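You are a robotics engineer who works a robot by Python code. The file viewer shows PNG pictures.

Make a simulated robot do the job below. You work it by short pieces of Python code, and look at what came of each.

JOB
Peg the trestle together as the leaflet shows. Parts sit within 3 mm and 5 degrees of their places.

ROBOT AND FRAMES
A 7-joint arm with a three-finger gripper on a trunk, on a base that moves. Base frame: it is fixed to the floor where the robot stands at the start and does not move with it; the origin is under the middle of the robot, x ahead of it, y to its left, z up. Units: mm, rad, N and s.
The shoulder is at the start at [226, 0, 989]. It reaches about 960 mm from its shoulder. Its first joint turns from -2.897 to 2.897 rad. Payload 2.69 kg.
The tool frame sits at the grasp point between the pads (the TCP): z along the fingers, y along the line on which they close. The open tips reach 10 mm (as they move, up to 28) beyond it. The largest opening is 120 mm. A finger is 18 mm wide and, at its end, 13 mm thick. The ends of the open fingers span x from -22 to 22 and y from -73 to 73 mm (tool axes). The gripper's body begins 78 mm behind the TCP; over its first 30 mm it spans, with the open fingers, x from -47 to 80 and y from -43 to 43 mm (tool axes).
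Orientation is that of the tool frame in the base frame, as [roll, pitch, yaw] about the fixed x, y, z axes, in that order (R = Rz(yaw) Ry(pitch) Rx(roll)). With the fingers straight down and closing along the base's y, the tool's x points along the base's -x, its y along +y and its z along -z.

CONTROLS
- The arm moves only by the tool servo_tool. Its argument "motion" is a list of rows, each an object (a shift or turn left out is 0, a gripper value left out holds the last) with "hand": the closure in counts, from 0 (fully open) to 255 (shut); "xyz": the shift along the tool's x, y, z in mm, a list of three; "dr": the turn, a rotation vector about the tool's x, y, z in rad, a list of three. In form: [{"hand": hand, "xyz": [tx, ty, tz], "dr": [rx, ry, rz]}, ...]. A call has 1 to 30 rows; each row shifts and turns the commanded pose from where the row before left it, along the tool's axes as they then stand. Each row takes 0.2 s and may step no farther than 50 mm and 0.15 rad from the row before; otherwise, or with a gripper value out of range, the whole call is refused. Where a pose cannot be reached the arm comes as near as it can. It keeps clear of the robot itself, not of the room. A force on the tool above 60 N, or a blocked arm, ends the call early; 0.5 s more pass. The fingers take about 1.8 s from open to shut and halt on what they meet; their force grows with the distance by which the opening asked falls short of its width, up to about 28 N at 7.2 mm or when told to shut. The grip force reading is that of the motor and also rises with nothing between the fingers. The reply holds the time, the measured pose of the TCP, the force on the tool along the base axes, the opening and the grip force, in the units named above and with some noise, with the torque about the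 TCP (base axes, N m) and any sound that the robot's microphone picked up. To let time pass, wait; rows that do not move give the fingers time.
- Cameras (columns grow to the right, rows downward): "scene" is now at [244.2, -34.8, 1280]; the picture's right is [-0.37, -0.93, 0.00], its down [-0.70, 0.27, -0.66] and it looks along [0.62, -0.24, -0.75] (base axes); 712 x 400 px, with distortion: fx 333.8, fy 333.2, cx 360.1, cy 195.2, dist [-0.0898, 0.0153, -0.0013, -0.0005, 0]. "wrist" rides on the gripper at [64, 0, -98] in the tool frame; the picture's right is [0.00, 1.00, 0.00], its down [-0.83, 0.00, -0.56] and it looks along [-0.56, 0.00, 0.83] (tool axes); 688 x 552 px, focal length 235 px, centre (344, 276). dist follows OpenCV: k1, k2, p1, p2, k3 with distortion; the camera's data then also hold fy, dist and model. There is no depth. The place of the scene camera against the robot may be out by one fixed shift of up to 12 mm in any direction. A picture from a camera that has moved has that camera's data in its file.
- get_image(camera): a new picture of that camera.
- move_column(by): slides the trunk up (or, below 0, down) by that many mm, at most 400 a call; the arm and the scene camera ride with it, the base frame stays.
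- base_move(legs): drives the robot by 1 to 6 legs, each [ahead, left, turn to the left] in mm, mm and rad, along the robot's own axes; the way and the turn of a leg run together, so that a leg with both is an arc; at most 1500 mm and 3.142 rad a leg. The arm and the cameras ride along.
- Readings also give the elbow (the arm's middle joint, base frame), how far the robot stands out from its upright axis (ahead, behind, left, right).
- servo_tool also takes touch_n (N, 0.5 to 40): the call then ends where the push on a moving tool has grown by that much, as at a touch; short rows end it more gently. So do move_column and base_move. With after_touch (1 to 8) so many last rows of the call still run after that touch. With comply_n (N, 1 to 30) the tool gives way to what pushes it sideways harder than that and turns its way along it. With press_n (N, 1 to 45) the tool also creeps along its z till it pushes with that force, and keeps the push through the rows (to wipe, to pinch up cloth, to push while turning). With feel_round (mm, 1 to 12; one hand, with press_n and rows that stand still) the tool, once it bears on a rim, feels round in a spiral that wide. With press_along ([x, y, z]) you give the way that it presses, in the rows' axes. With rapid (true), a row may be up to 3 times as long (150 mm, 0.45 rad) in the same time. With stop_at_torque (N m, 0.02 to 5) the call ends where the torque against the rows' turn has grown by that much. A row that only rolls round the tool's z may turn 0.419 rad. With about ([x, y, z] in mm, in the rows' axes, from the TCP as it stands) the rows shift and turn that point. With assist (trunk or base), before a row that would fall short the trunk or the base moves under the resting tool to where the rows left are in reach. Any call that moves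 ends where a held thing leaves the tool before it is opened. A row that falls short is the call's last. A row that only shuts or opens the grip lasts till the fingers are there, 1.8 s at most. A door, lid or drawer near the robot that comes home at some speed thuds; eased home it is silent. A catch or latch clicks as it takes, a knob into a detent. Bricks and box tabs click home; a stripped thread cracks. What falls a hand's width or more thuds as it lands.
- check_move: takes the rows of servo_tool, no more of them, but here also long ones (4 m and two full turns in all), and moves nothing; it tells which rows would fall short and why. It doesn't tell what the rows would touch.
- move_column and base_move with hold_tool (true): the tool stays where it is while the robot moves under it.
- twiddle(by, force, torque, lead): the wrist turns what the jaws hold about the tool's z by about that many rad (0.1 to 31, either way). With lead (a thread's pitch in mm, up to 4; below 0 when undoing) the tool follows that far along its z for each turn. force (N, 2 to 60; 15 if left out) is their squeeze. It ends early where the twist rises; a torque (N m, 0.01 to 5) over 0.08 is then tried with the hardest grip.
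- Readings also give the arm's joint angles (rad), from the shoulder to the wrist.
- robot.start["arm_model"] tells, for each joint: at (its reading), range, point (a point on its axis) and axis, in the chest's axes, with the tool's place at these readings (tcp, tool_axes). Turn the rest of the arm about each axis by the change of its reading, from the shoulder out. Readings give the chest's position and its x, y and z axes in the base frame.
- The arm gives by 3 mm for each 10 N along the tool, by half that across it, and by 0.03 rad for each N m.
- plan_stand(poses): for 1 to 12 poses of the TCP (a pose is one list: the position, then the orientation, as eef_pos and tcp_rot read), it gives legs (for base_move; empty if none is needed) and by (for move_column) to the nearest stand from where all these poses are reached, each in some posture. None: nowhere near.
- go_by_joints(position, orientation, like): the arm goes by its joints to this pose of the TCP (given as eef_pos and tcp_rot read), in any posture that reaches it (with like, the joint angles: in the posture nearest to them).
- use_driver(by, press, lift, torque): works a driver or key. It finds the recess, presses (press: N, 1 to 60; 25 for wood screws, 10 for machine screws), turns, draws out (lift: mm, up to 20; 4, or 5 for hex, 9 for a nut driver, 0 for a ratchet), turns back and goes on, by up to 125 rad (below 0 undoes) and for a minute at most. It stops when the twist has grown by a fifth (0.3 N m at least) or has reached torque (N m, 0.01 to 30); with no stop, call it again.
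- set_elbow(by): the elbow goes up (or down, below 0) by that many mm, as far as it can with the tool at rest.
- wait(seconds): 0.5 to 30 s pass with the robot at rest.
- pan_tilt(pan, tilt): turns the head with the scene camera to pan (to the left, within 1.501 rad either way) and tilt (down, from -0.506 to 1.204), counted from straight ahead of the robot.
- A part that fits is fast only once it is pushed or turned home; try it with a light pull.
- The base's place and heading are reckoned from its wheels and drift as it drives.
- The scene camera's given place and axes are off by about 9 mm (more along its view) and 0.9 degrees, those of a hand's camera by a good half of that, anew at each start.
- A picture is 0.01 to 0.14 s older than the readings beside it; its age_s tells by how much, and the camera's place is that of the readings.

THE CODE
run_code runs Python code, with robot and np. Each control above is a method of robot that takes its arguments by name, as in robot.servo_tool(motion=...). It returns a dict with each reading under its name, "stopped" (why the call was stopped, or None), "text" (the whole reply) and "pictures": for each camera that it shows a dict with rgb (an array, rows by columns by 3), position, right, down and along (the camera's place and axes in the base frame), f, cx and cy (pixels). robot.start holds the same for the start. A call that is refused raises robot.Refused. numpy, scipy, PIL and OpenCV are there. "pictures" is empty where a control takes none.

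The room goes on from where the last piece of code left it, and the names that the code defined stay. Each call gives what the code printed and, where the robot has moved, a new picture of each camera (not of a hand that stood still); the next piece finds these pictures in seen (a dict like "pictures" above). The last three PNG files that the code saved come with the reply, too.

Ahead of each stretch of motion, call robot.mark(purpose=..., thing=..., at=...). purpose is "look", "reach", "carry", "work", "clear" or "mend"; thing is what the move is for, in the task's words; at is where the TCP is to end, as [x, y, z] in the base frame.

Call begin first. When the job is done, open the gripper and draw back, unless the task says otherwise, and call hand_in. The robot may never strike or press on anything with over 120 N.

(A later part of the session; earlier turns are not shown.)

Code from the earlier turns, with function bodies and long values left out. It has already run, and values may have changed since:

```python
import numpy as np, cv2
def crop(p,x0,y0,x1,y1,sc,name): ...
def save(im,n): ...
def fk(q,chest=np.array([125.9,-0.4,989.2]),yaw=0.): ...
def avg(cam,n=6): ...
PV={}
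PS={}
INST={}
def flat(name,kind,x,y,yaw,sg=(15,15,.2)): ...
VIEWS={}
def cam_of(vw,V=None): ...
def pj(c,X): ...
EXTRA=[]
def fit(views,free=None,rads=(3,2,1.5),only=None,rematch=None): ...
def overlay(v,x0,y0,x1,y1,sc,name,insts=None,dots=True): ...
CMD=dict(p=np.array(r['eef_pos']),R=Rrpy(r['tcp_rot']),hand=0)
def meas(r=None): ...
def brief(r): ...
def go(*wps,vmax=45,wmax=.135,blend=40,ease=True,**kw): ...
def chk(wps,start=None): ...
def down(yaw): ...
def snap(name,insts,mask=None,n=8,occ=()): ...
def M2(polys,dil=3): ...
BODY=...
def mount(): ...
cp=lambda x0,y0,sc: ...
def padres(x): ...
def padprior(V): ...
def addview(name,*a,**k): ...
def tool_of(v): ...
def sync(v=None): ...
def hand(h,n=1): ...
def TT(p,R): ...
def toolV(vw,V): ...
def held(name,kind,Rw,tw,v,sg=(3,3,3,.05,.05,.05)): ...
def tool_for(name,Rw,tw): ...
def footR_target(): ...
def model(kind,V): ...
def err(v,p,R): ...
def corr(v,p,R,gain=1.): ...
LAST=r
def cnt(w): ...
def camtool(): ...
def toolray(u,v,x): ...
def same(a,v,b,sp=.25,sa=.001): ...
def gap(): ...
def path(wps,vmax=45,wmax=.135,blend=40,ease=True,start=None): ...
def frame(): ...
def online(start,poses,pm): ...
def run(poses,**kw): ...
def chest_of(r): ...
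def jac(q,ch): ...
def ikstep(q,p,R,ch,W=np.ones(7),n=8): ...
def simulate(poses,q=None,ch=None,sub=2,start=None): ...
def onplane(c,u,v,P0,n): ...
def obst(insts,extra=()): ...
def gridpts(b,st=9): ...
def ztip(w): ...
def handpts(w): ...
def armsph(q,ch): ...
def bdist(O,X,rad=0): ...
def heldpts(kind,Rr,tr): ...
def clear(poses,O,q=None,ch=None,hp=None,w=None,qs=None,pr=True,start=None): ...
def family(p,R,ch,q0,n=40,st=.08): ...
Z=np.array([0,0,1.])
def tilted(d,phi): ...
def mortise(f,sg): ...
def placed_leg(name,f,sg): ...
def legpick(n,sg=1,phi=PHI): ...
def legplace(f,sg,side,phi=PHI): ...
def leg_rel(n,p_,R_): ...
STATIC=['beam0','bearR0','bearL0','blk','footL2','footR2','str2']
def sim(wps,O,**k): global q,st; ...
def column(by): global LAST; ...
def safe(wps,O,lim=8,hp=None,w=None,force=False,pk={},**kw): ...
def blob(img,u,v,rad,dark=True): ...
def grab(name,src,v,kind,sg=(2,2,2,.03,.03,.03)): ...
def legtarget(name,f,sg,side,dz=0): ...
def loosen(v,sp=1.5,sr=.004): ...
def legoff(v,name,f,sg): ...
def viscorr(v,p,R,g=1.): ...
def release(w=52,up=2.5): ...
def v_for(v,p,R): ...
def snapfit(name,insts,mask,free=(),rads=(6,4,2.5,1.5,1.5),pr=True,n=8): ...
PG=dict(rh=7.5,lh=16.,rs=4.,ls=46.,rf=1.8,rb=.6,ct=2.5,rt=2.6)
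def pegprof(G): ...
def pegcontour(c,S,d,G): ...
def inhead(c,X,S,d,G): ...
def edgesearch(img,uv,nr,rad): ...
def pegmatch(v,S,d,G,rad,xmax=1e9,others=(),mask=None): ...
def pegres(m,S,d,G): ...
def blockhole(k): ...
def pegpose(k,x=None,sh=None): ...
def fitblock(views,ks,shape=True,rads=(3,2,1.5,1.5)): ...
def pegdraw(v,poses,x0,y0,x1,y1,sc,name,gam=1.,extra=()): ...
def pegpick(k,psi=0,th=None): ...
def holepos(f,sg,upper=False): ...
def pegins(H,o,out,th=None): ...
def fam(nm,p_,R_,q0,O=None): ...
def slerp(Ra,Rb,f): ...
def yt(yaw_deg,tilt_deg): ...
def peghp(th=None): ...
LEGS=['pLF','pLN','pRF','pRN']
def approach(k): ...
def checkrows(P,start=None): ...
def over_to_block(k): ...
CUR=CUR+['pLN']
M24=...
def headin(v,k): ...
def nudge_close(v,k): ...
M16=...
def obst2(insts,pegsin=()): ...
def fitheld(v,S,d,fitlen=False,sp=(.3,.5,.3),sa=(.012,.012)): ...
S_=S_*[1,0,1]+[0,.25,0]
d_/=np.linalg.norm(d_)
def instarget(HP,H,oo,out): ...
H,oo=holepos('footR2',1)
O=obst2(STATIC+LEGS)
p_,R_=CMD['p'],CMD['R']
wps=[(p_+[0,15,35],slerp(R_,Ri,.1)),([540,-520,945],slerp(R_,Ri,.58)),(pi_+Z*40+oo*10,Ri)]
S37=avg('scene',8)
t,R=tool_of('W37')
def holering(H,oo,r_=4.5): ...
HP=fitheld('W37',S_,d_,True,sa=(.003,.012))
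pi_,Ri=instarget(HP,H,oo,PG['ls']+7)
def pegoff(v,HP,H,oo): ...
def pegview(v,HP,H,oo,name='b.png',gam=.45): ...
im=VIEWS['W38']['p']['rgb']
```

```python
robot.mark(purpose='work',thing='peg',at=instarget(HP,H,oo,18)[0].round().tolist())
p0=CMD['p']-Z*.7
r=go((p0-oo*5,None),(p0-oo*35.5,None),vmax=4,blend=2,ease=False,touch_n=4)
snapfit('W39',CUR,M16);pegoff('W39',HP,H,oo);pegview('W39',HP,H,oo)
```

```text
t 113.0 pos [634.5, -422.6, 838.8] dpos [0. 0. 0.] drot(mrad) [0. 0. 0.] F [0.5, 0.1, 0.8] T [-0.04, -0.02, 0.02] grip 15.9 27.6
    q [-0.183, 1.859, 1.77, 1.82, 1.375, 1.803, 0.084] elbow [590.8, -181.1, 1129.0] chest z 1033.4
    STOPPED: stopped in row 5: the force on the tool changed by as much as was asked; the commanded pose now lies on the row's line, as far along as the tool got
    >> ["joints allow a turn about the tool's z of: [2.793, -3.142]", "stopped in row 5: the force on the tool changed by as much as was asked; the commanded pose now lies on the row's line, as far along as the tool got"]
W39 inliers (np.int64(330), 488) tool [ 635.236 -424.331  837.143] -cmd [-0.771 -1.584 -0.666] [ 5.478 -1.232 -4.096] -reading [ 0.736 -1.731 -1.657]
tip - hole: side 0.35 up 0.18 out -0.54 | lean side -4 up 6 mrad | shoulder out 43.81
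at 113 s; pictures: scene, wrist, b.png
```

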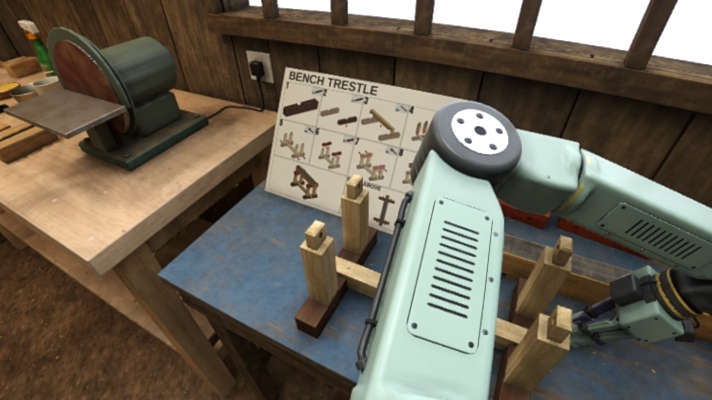

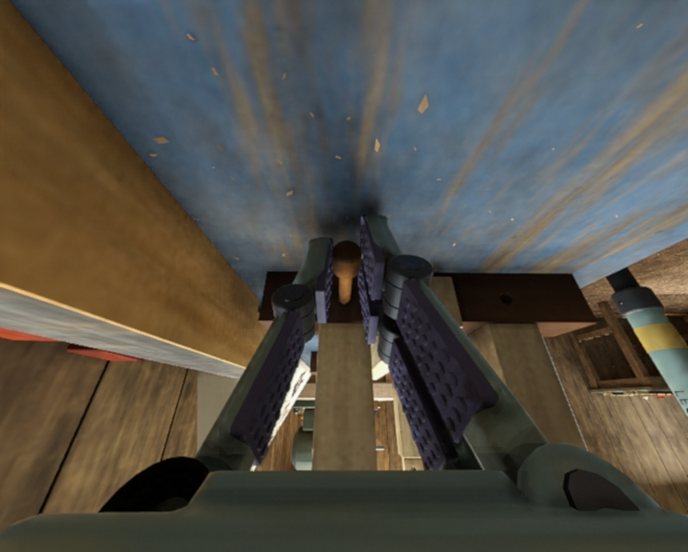

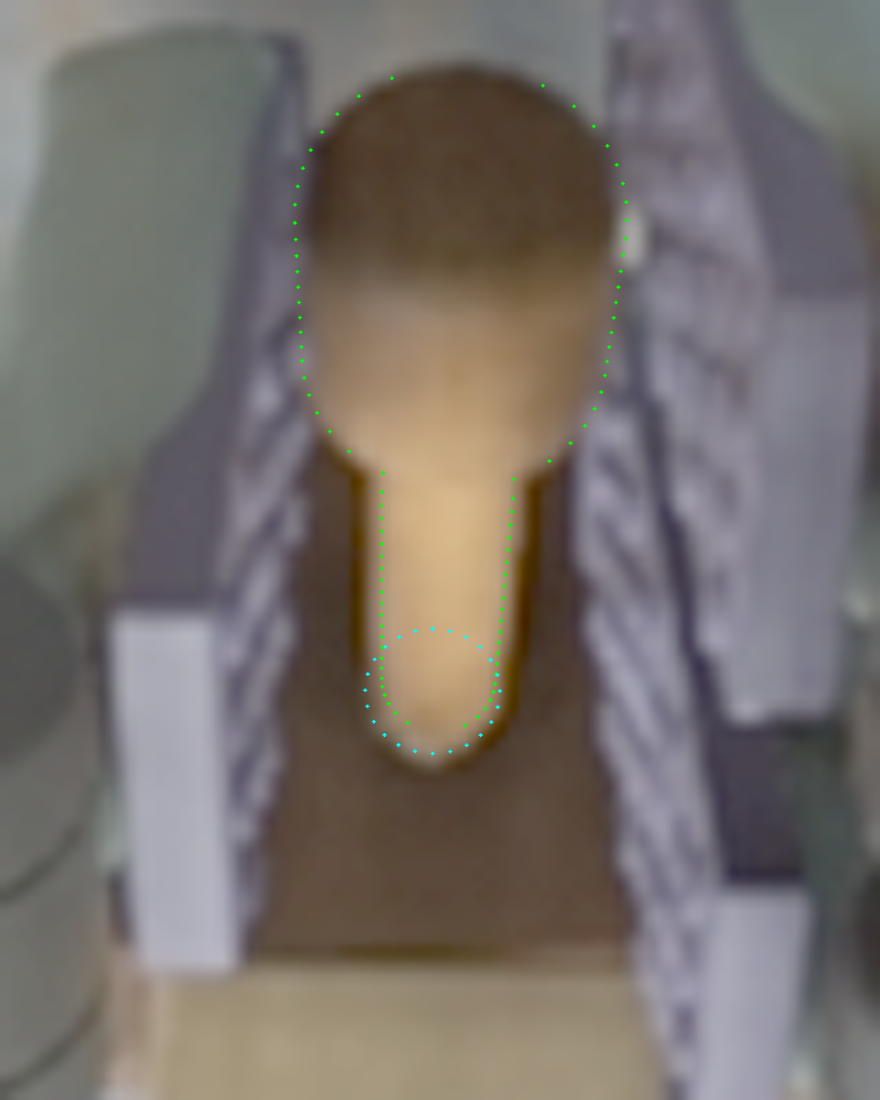

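```python
def fmean(r):
    for l in r['text'].split('\n'):
        if l.startswith('mean force'): return np.array(eval(l.split(':')[1]))
    return np.array(r['contact_force'])
def creep(dirv,step,n,fmax,off=np.zeros(3)):
    u=np.cross(-dirv,Z)
    for i in range(n):
        p=CMD['p']+dirv*step+(off if i==0 else 0);r=run([(p,CMD['R'])]*3,quiet=True);F=fmean(r)
        print('cmd',CMD['p'].round(1),'read',r['eef_pos'],'F back %.1f side %.1f up %.1f'%(-F@dirv,F@u,F[2]),r['ft_torque'],[l for l in r['text'].split('\n') if 'sound' in l or 'click' in l])
        if -F@dirv>fmax or r['stopped']: break
creep(-oo,2,3,3.5)
snapfit('W40',CUR,M16);pegoff('W40',HP,H,oo);pegview('W40',HP,H,oo)
```

```text
cmd [ 636.2 -420.8  837.8] read [634.1, -421.0, 838.2] F back -0.0 side -0.1 up 0.5 [0.06, 0.01, 0.01] []
cmd [ 636.4 -418.8  837.8] read [635.8, -420.2, 839.3] F back 0.4 side 0.2 up -0.3 [-0.01, 0.03, -0.01] []
cmd [ 636.6 -416.8  837.8] read [634.1, -417.3, 837.9] F back 1.1 side 0.2 up 1.8 [0.09, 0.0, 0.02] []
W40 inliers (np.int64(322), 460) tool [ 636.373 -418.998  836.454] -cmd [-0.217 -2.223 -1.354] [ 8.249 -1.693 -3.209] -reading [ 2.273 -1.698 -1.446]
tip - hole: side -0.22 up -0.33 out -6.01 | lean side -3 up 8 mrad | shoulder out 38.35
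at 115 s; pictures: scene, wrist, b.png
```

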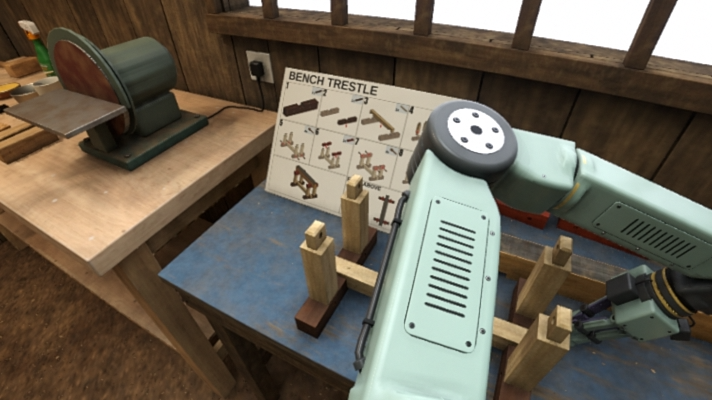

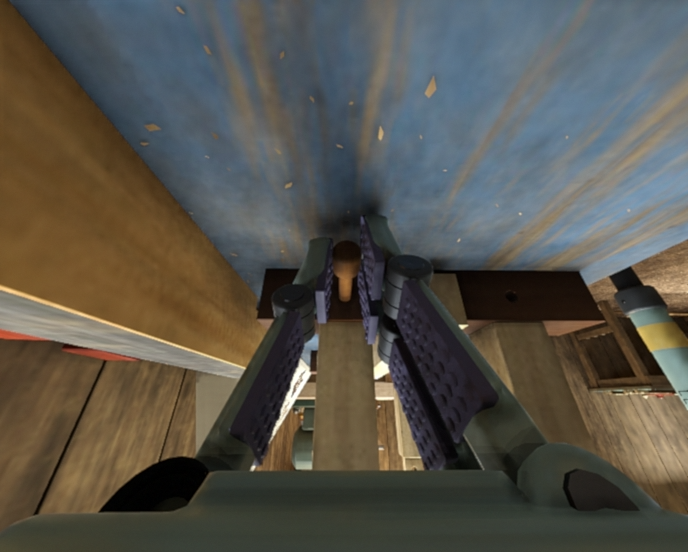

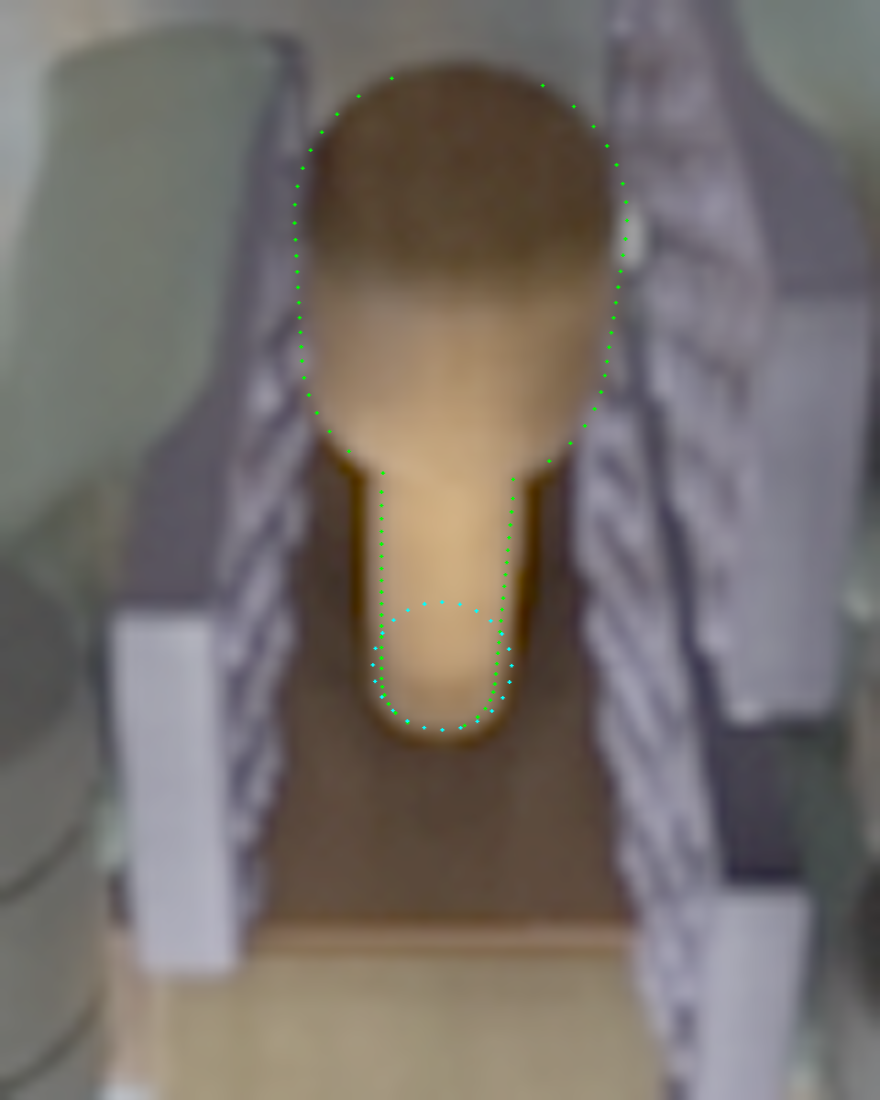

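```python
creep(-oo,4,5,4.5,off=Z*.8)
snapfit('W41',CUR,M16);pegoff('W41',HP,H,oo);pegview('W41',HP,H,oo)
```

```text
cmd [ 637.  -412.8  838.6] read [634.8, -413.0, 838.0] F back 0.2 side -0.3 up 0.5 [0.02, 0.01, 0.01] []
cmd [ 637.4 -408.8  838.6] read [635.9, -408.6, 838.8] F back -0.5 side 0.0 up -0.6 [-0.02, 0.01, 0.0] []
cmd [ 637.8 -404.8  838.6] read [635.3, -405.9, 837.4] F back -0.4 side -0.3 up -0.7 [-0.01, 0.01, 0.02] []
cmd [ 638.1 -400.9  838.6] read [637.1, -402.4, 837.4] F back -0.1 side 0.0 up 0.1 [0.0, 0.0, 0.01] []
cmd [ 638.5 -396.9  838.6] read [635.8, -398.1, 837.9] F back 0.0 side -0.4 up 0.4 [-0.03, 0.0, -0.01] []
W41 inliers (np.int64(373), 524) tool [ 638.015 -398.225  837.133] -cmd [-0.519 -1.354 -1.476] [ 4.45  -1.589 -4.325] -reading [ 2.215 -0.125 -0.767]
tip - hole: side 0.09 up 0.11 out -26.78 | lean side -4 up 5 mrad | shoulder out 17.57
at 119 s; pictures: scene, wrist, b.png
```

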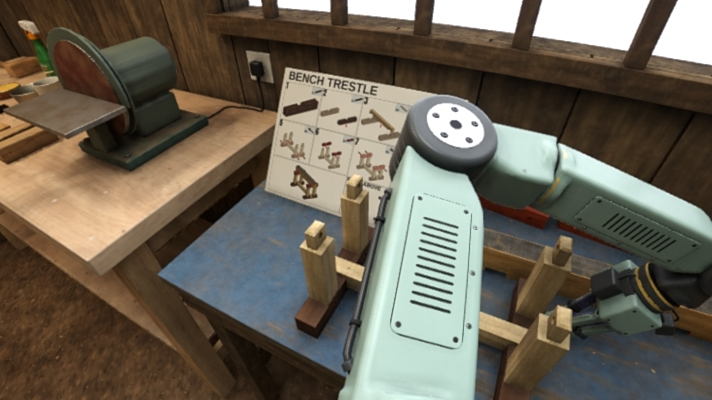

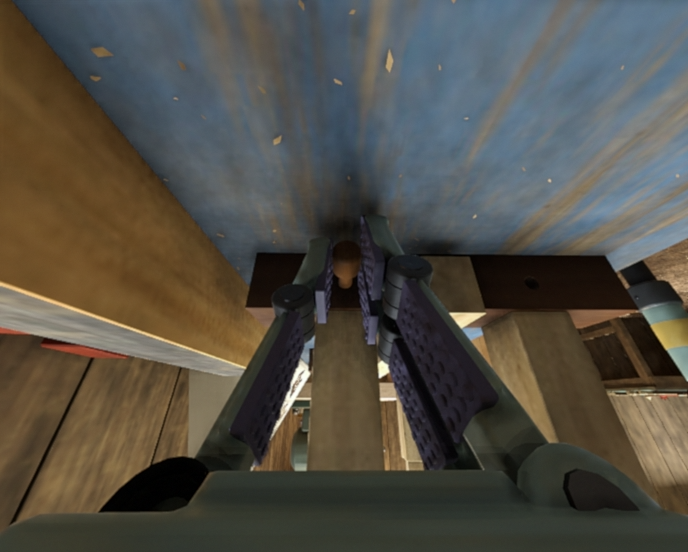

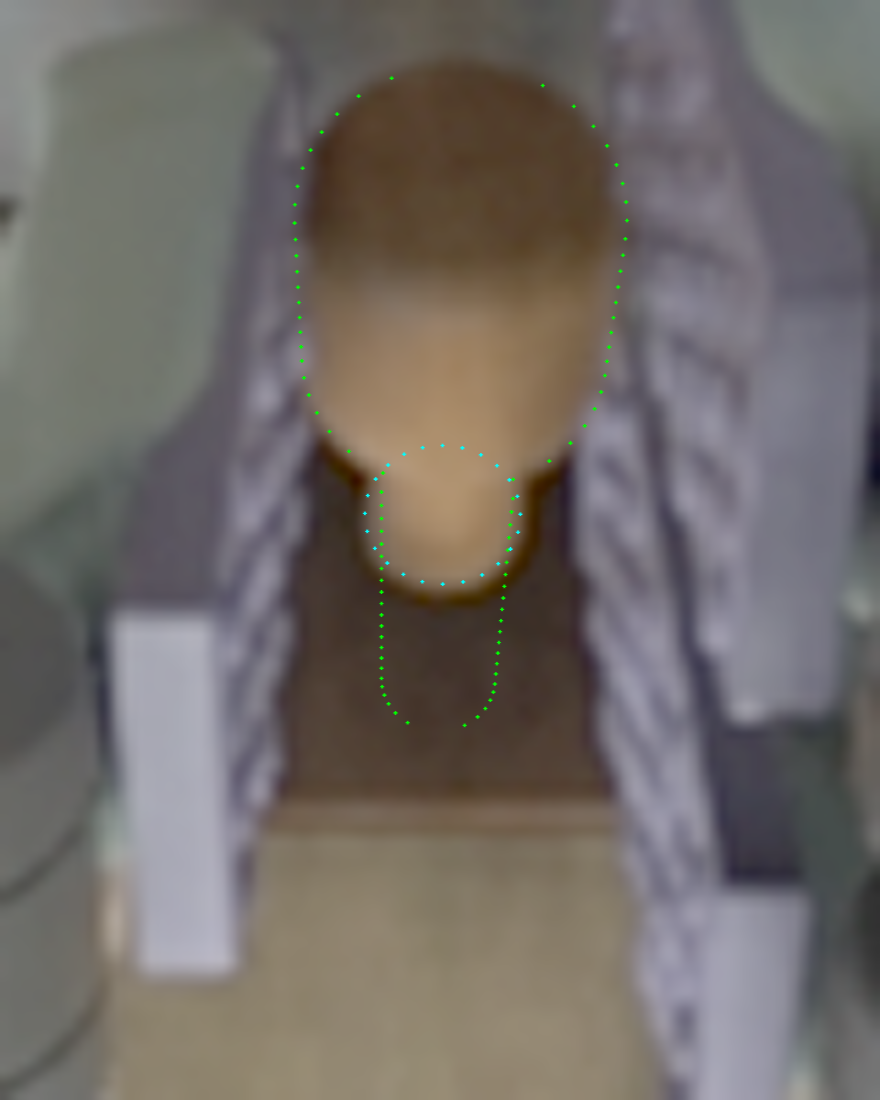

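```python
yt_=CMD['R'][:,1];p0=CMD['p'].copy();R0=CMD['R']
r=run([(p0,R0,cnt(23)),(p0+oo*12,R0,cnt(23)),(p0+oo*24+yt_*1,R0,cnt(23)),(p0+oo*26+yt_*11.5,R0,cnt(10)),(p0+oo*24+yt_*11.5,R0,cnt(10))])
M10=M2([BODY,[(632,478),(676,478),(678,590),(660,650),(635,655),(560,915),(500,945),(365,920),(548,630),(542,595),(570,565),(604,560)],[(728,430),(768,432),(798,505),(848,508),(874,535),(866,570),(1100,890),(1000,945),(820,945),(764,720),(746,700),(718,685),(710,600),(712,500)]],2)
snapfit('W42',CUR,M10)
def thumbgap(v,H,oo):
    t,R=tool_of(v);c=t+R@[-9,-11.5,28]-H;print('thumb corner: side %.1f up %.1f out %.1f'%(c@np.cross(oo,Z),c[2],c@oo));return c@oo
g=thumbgap('W42',H,oo)
pegdraw('W42',[(H+oo*17.6,-oo)],280,215,400,335,9,'b.png',gam=.5)
```

```text
t 120.6 pos [621.9, -417.9, 837.7] dpos [-2.8  1.8 -0.9] drot(mrad) [ 4.4 -3.6 -6.1] F [0.4, 0.0, -0.6] T [-0.01, -0.03, 0.05] grip 9.2 0.1
    q [-0.197, 1.864, 1.763, 1.866, 1.365, 1.798, 0.052] elbow [592.3, -180.7, 1131.2] chest z 1033.4
    >> ["joints allow a turn about the tool's z of: [2.967, -3.142]"]
W42 inliers (np.int64(301), 439) tool [ 623.309 -419.452  837.275] -cmd [-1.437  0.297 -1.333] [ 5.31  -2.397 -3.04 ] -reading [ 1.409 -1.552 -0.425]
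thumb corner: side 1.1 up -3.3 out 37.1
at 121 s; pictures: scene, wrist, b.png
```

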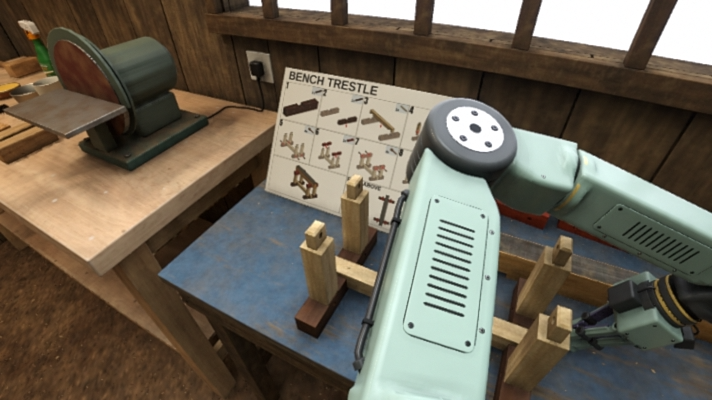

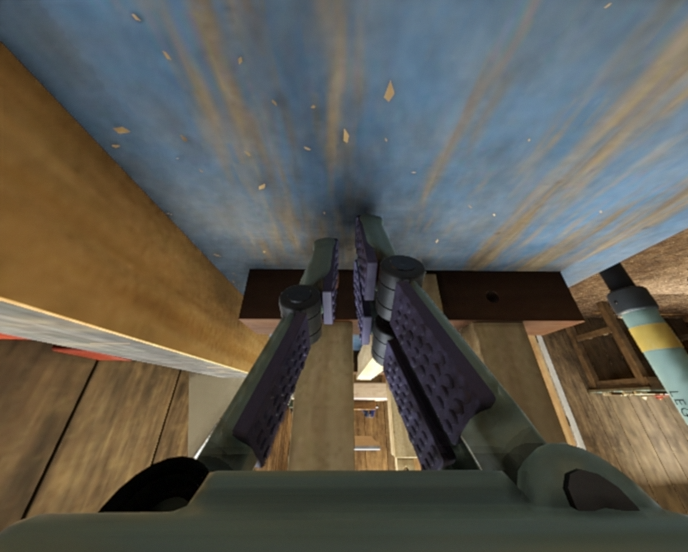

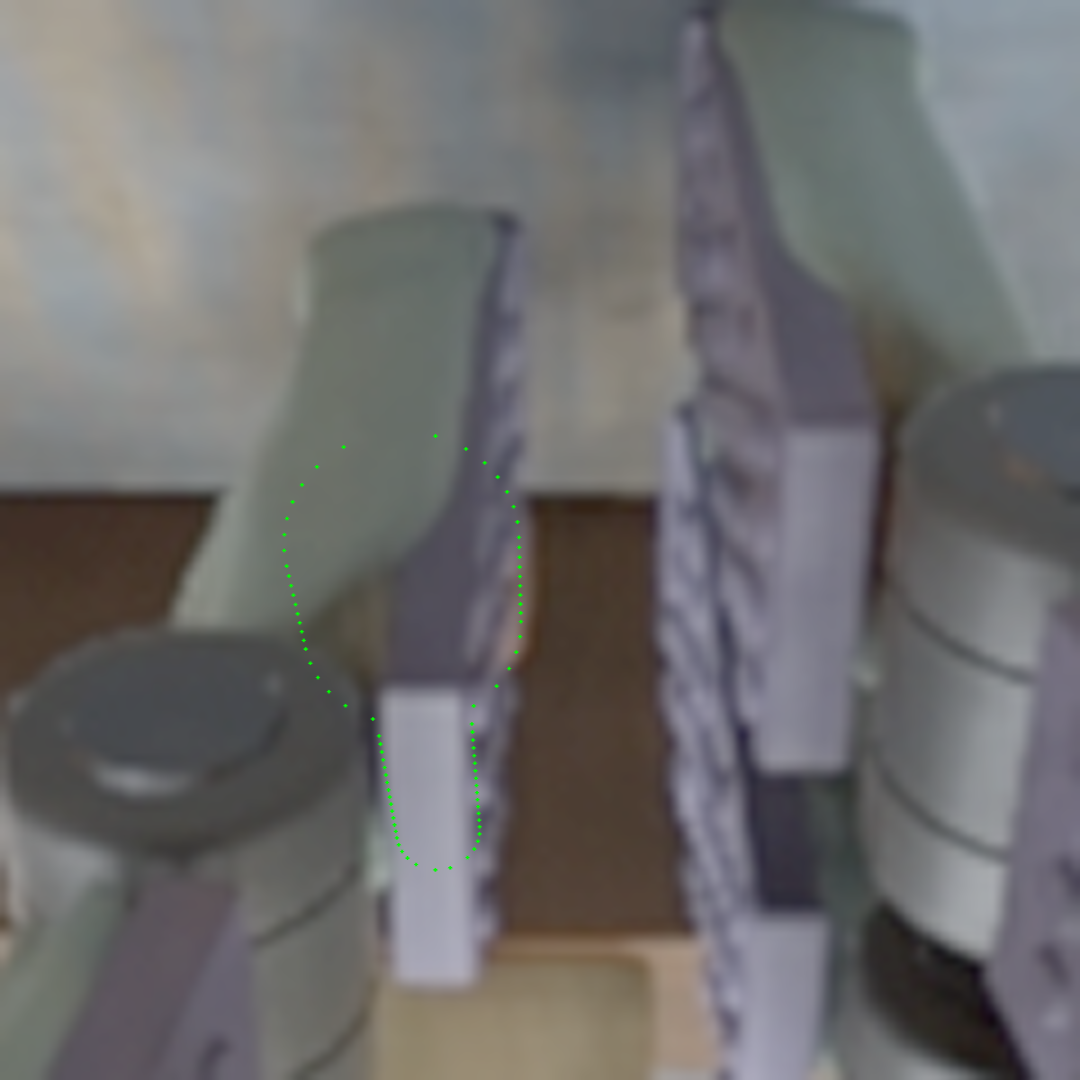

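```python
creep(-oo,6,2,4.5,off=Z*1)
creep(-oo,2,6,5)
snapfit('W43',CUR,M10);g=thumbgap('W43',H,oo);print(LAST['text'])
pegdraw('W43',[(H,-oo)],280,215,400,335,9,'b.png',gam=.5);overlay('W43',0,130,688,480,2,'a.png')
```

```text
cmd [ 625.3 -413.8  839.6] read [622.3, -414.7, 839.3] F back -0.0 side -0.0 up -0.1 [0.03, 0.03, 0.0] []
cmd [ 625.9 -407.8  839.6] read [625.0, -407.4, 840.8] F back -0.4 side 0.3 up 0.0 [0.0, 0.01, 0.01] []
cmd [ 626.1 -405.8  839.6] read [623.6, -406.7, 840.8] F back 0.2 side -0.0 up -0.1 [-0.01, 0.0, 0.0] []
cmd [ 626.3 -403.8  839.6] read [623.7, -404.7, 840.9] F back -0.6 side 0.1 up -0.2 [-0.03, 0.02, -0.03] []
cmd [ 626.5 -401.8  839.6] read [625.7, -403.3, 840.2] F back -0.2 side -0.2 up 0.2 [-0.01, -0.01, -0.01] []
cmd [ 626.7 -399.8  839.6] read [624.1, -400.5, 840.4] F back -0.3 side 0.0 up 0.2 [0.03, 0.01, 0.01] []
cmd [ 626.9 -397.9  839.6] read [625.1, -398.6, 839.5] F back -0.2 side 0.1 up -0.3 [0.0, -0.02, 0.02] []
cmd [ 627.1 -395.9  839.6] read [626.3, -398.4, 841.1] F back 2.4 side -0.9 up -0.1 [-0.05, 0.04, -0.06] []
W43 inliers (np.int64(327), 469) tool [ 626.452 -398.836  838.77 ] -cmd [-0.626 -2.974 -0.839] [ 2.546 -1.549 -3.881] -reading [ 0.152 -0.436 -2.33 ]
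thumb corner: side -0.0 up -1.9 out 16.4
time_s: 126.3
eef_pos: [626.3, -398.4, 841.1]
tcp_rot: [-3.14, 0.489, -1.664]
contact_force: [0.1, -2.4, -1.2]
mean force: [0.7, -2.46, -0.12]
ft_torque: [-0.05, 0.04, -0.06]
grip_width: 9.2
grip_force: 0.0
joint angles: [-0.258, 1.876, 1.758, 1.908, 1.372, 1.789, 0.073]
elbow: [586.4, -158.3, 1137.5]
joints allow a turn about the tool's z of: [2.967, -3.142]
trunk travel left (down, up): [-611.0, 2.0]
robot x, y, heading: [17.5, -210.2, -0.001]
stands out: [658.0, 306.0, 306.0, 346.0]
chest position: [143.5, -211.1, 1033.4]
chest axes: [[1.0, -0.0022, 0.0], [0.0022, 1.0, 0.0002], [0.0, -0.0002, 1.0]]
head pan, tilt: [0.349, 0.7]
stops so far: 1
at 126 s; pictures: scene, wrist, b.png, a.png
```

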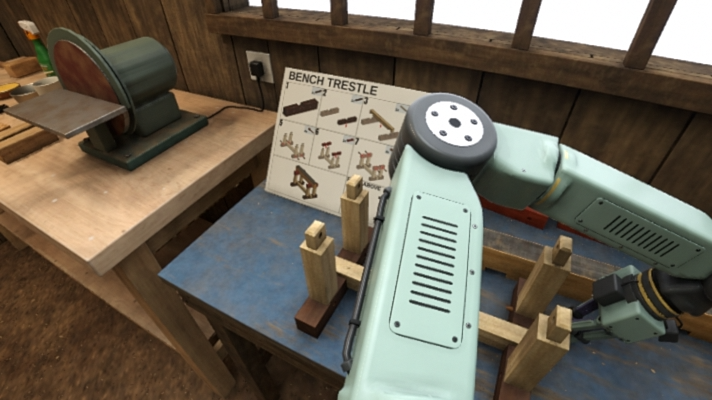

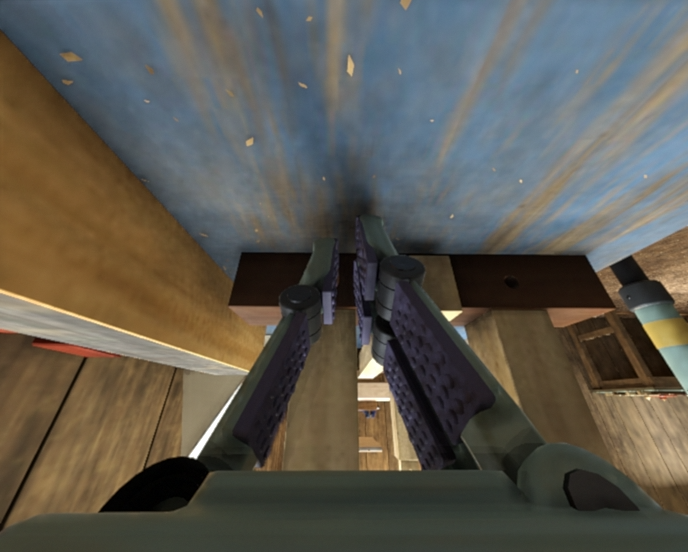

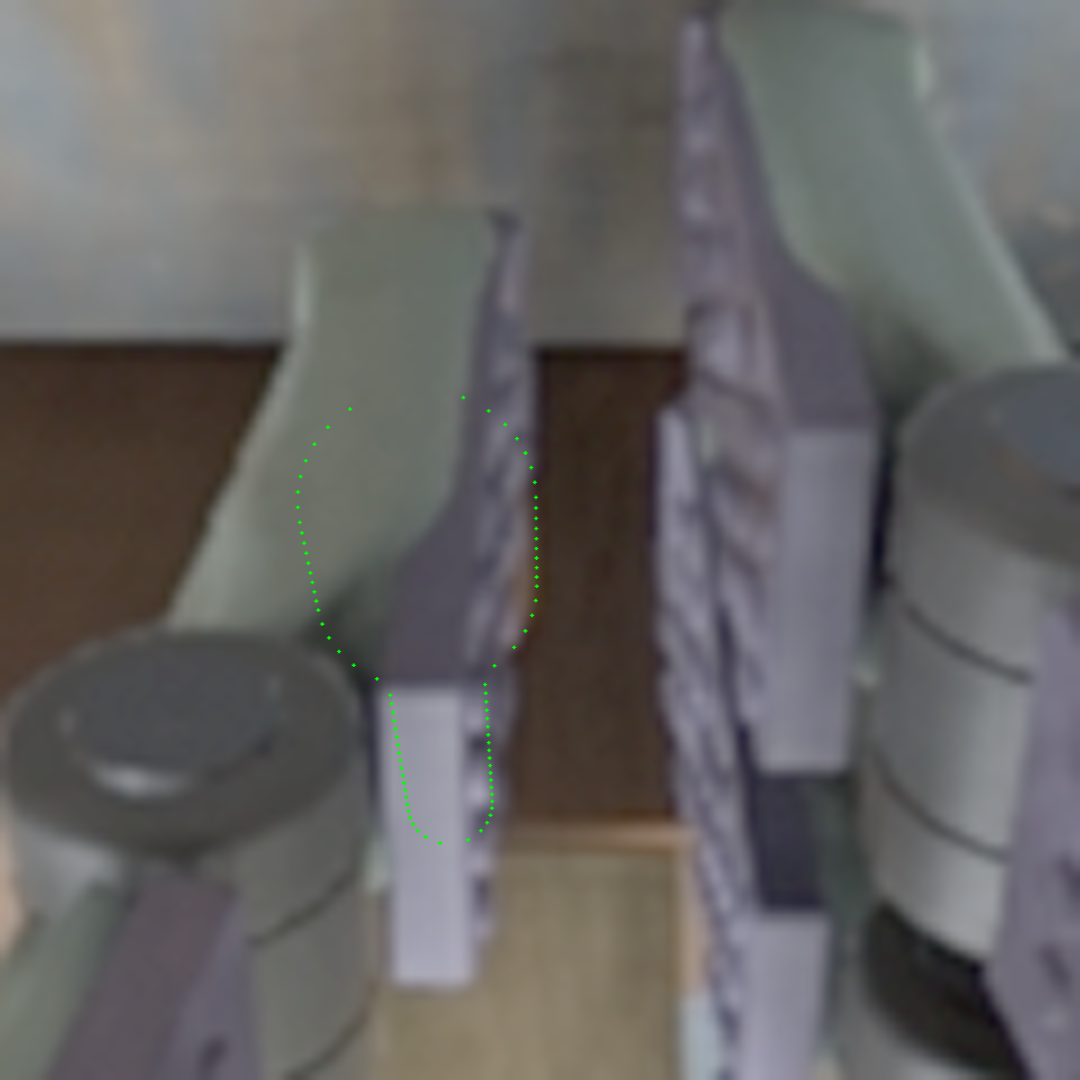

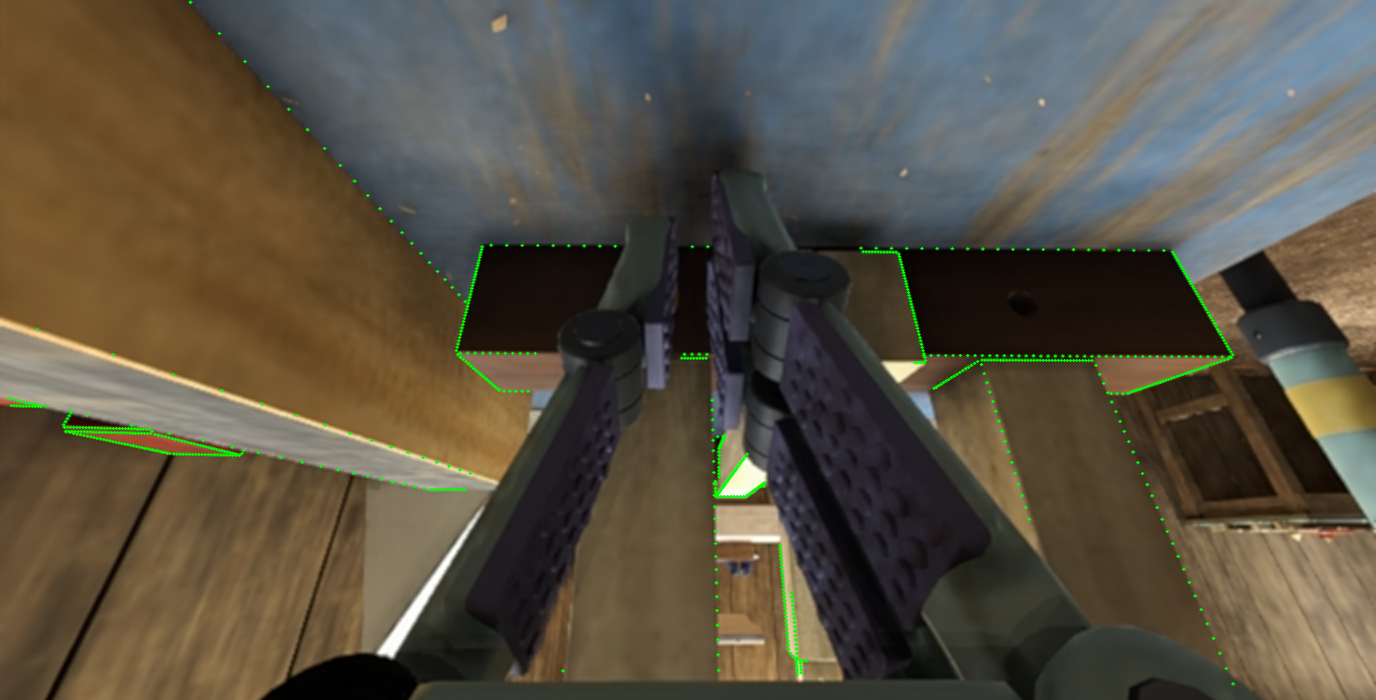

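```python
creep(-oo,1.5,2,5.5)
flat('footR3','foot',*PV['footR2'],sg=(2,2,.02))
snapfit('W44',[n for n in CUR if n not in('footR2','pRF','pRN','str2')]+['footR3'],M10,free=['footR3']);print(PV['footR3']-PV['footR2'])
g=thumbgap('W44',*holepos('footR3',1))
a=VIEWS['W43']['p']['rgb'].astype(int);b=VIEWS['W44']['p']['rgb'].astype(int);save(np.clip(128+(b-a)*4,0,255).astype(np.uint8).repeat(2,0).repeat(2,1),'a.png')
```

```text
cmd [ 627.2 -394.4  839.6] read [625.5, -395.5, 839.9] F back 3.4 side -1.1 up 0.2 [-0.1, -0.01, -0.07] []
cmd [ 627.4 -392.9  839.6] read [625.7, -394.4, 840.1] F back 4.7 side -0.5 up -0.7 [-0.1, 0.01, -0.05] []
W44 inliers (np.int64(259), 315) tool [ 626.577 -396.327  839.106] -cmd [-0.793 -3.45  -0.503] [-0.043 -1.48  -5.515] -reading [ 0.877 -1.927 -0.994]
[-0.428  1.586  0.007]
thumb corner: side -0.3 up -1.6 out 15.9
at 128 s; pictures: scene, wrist, a.png
```

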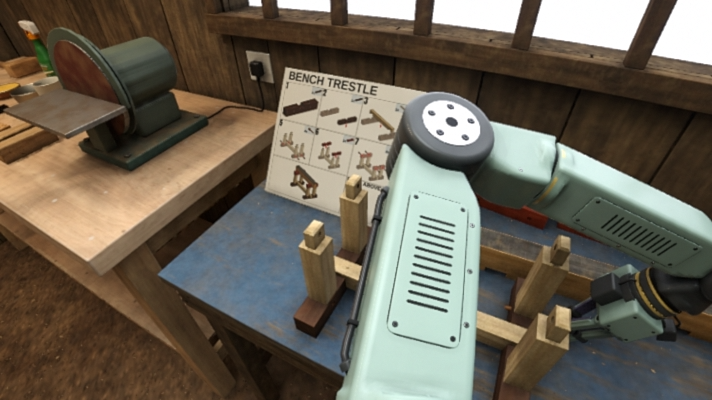

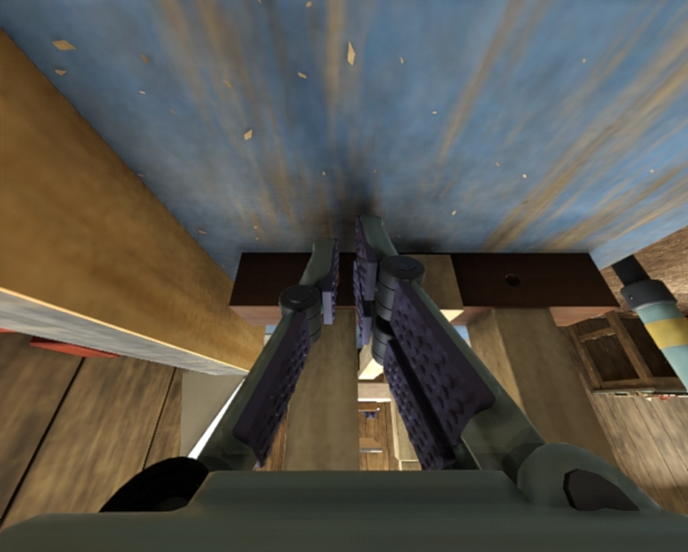

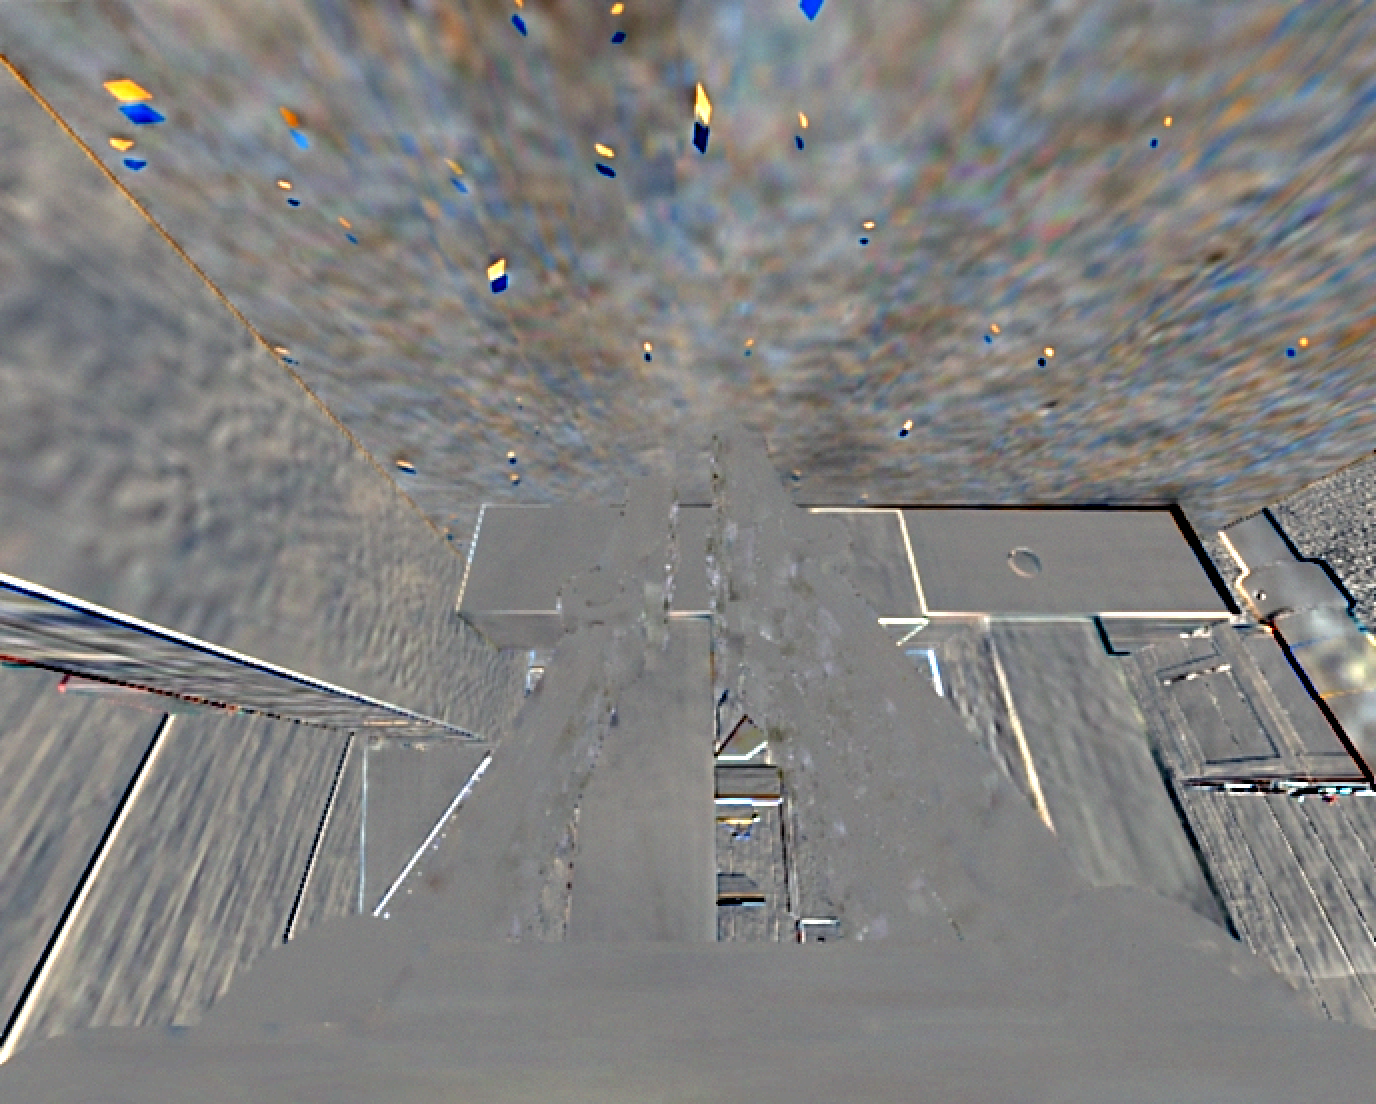

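```python
PV['footR2'][:]=PV['footR3']
def placed_leg(name,f,sg):
    def fn(V,vw=None):
        x,y,a=V[f];u=np.array([np.cos(a),np.sin(a),0]);return np.array([Z,u,np.cross(Z,u)]).T,np.array([x,y,V['zt'][0]+V['foot'][2]+65])+sg*60*u
    INST[name]=('leg',fn)
for nm,f,sg in[('pRF','footR2',1),('pRN','footR2',-1),('pLF','footL2',1),('pLN','footL2',-1)]: placed_leg(nm,f,sg)
ASM=['footL2','footR2','str2']
def recentre():
    for n in ASM: PS[n][0][:]=PV[n];PS[n][1][:3]=[2,2,.012]
def joined(V):
    a,b,s_=V['footL2'],V['footR2'],V['str2'];u=np.array([np.cos(s_[2]),np.sin(s_[2])])
    return np.r_[(a[:2]-s_[:2]-160*u)/.5,(b[:2]-s_[:2]+160*u)/.5,(a[2]-s_[2]+np.pi/2)/.012,(b[2]-s_[2]+np.pi/2)/.012]
EXTRA[:]=[joined]
def armmask(c,r=None):
    r=r or LAST;S=armsph(np.array(r['joint angles']),chest_of(r));m=np.zeros((400,712),np.uint8)
    p,R=meas(r);F,B=handpts(r['grip_width']);X=np.vstack([F,B])@R.T+p;S=np.vstack([S[:,:4],np.c_[X,np.full(len(X),7)]])
    sh=fk(np.array(r['joint angles']),chest_of(r))[2][1];S=np.vstack([S,[*(sh*.6+S[0,:3]*.4),70]])
    for x in S:
        Xc=(x[:3]-c['position'])@c['R'];d=np.linalg.norm(Xc)
        if Xc[2]<30: continue
        n=Xc/d;a=np.cross(n,[0,1,0]);a/=np.linalg.norm(a);b=np.cross(n,a);rr=(x[3]+6)/np.sqrt(max(1-((x[3]+6)/d)**2,.1))
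        ring=Xc+rr*(np.cos(np.arange(14)*np.pi/7)[:,None]*a+np.sin(np.arange(14)*np.pi/7)[:,None]*b);ring[:,2]=np.maximum(ring[:,2],np.hypot(ring[:,0],ring[:,1])/1.6)
        cv2.fillConvexPoly(m,cv2.convexHull(pj(c,ring@c['R'].T+c['position']).astype(np.int32)),1)
    return m>0
NV=[100]
def scene_fit(insts,free,rads=(3,2,1.5,1.5)):
    NV[0]+=1;v='S%d'%NV[0];addview(v,avg('scene',6),'scene',insts,None,None);VIEWS[v]['mask']=armmask(cam_of(VIEWS[v]));PS['v_'+v][1][:]=[.8]*3+[.0015]*3
    recentre();fit([v],free=['v_'+v]+list(free),rads=rads);return v
def look(insts,mask,free=(),**k):
    NV[0]+=1;v='W%d'%NV[0];recentre();snapfit(v,insts,mask,free=free,**k);return v
def asm(): print('frame:',*[(n,np.round(PV[n][:3],3).tolist()) for n in ASM])
PIN=[('footR2',1,False)]
def pins(): return [holepos(*x) for x in PIN]
O=obst2(STATIC+LEGS,pins());p0,R0=CMD['p'],CMD['R'];pa,Ra=approach(1)
robot.mark(purpose='reach',thing='peg',at=pegpick(1)[0].round().tolist())
wps=[(p0+oo*35+Z*6,None),(p0+oo*70+Z*60,None,cnt(24)),([520,-560,945],slerp(R0,Ra,.6)),(pa,Ra)]
r=safe(wps,O,lim=2.5)
v=look(CUR,M24,free=ASM);sv=scene_fit(CUR,ASM);asm()
H,oo=holepos('footR2',1);PG['lh']=16.5
pegdraw(v,[(H,-oo)],40,100,160,190,10,'a.png',gam=.6);overlay(sv,250,150,712,400,3,'b.png')
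```

```text
n 22 {'fing': (6.9, 'table', 0), 'body': (44.1, 'pRF', 0), 'arm': (42.2, 'pRF', 0), 'jl': (0.0, 'j2', 12), 'ikerr': (-0.0, '', 0)} maxdq 0.21 
     q [ 0.67   2.09   1.911  2.084  1.798  1.862 -2.543] elbow [ 473. -435. 1202.]
t 132.4 pos [414.9, -654.3, 902.0] dpos [-1.7 -0.   0.3] drot(mrad) [5.1 2.9 1. ] F [-0.5, -1.1, 0.3] T [-0.02, -0.01, -0.02] grip 23.7 0.1
    q [0.637, 1.963, 1.822, 2.077, 1.88, 1.986, -2.51] elbow [492.0, -440.3, 1167.1] chest z 1035.5
    >> ["joints allow a turn about the tool's z of: [5.411, -0.349]"]
W101 inliers (np.int64(402), 521) tool [ 415.142 -654.537  901.439] -cmd [-1.472 -0.238 -0.255] [4.514 1.086 3.55 ] -reading [ 0.242 -0.237 -0.561]
frame: ('footL2', [616.346, -16.729, -0.102]) ('footR2', [583.682, -334.655, -0.087]) ('str2', [599.976, -175.72, 1.469])
at 132 s; pictures: scene, wrist, a.png, b.png
```

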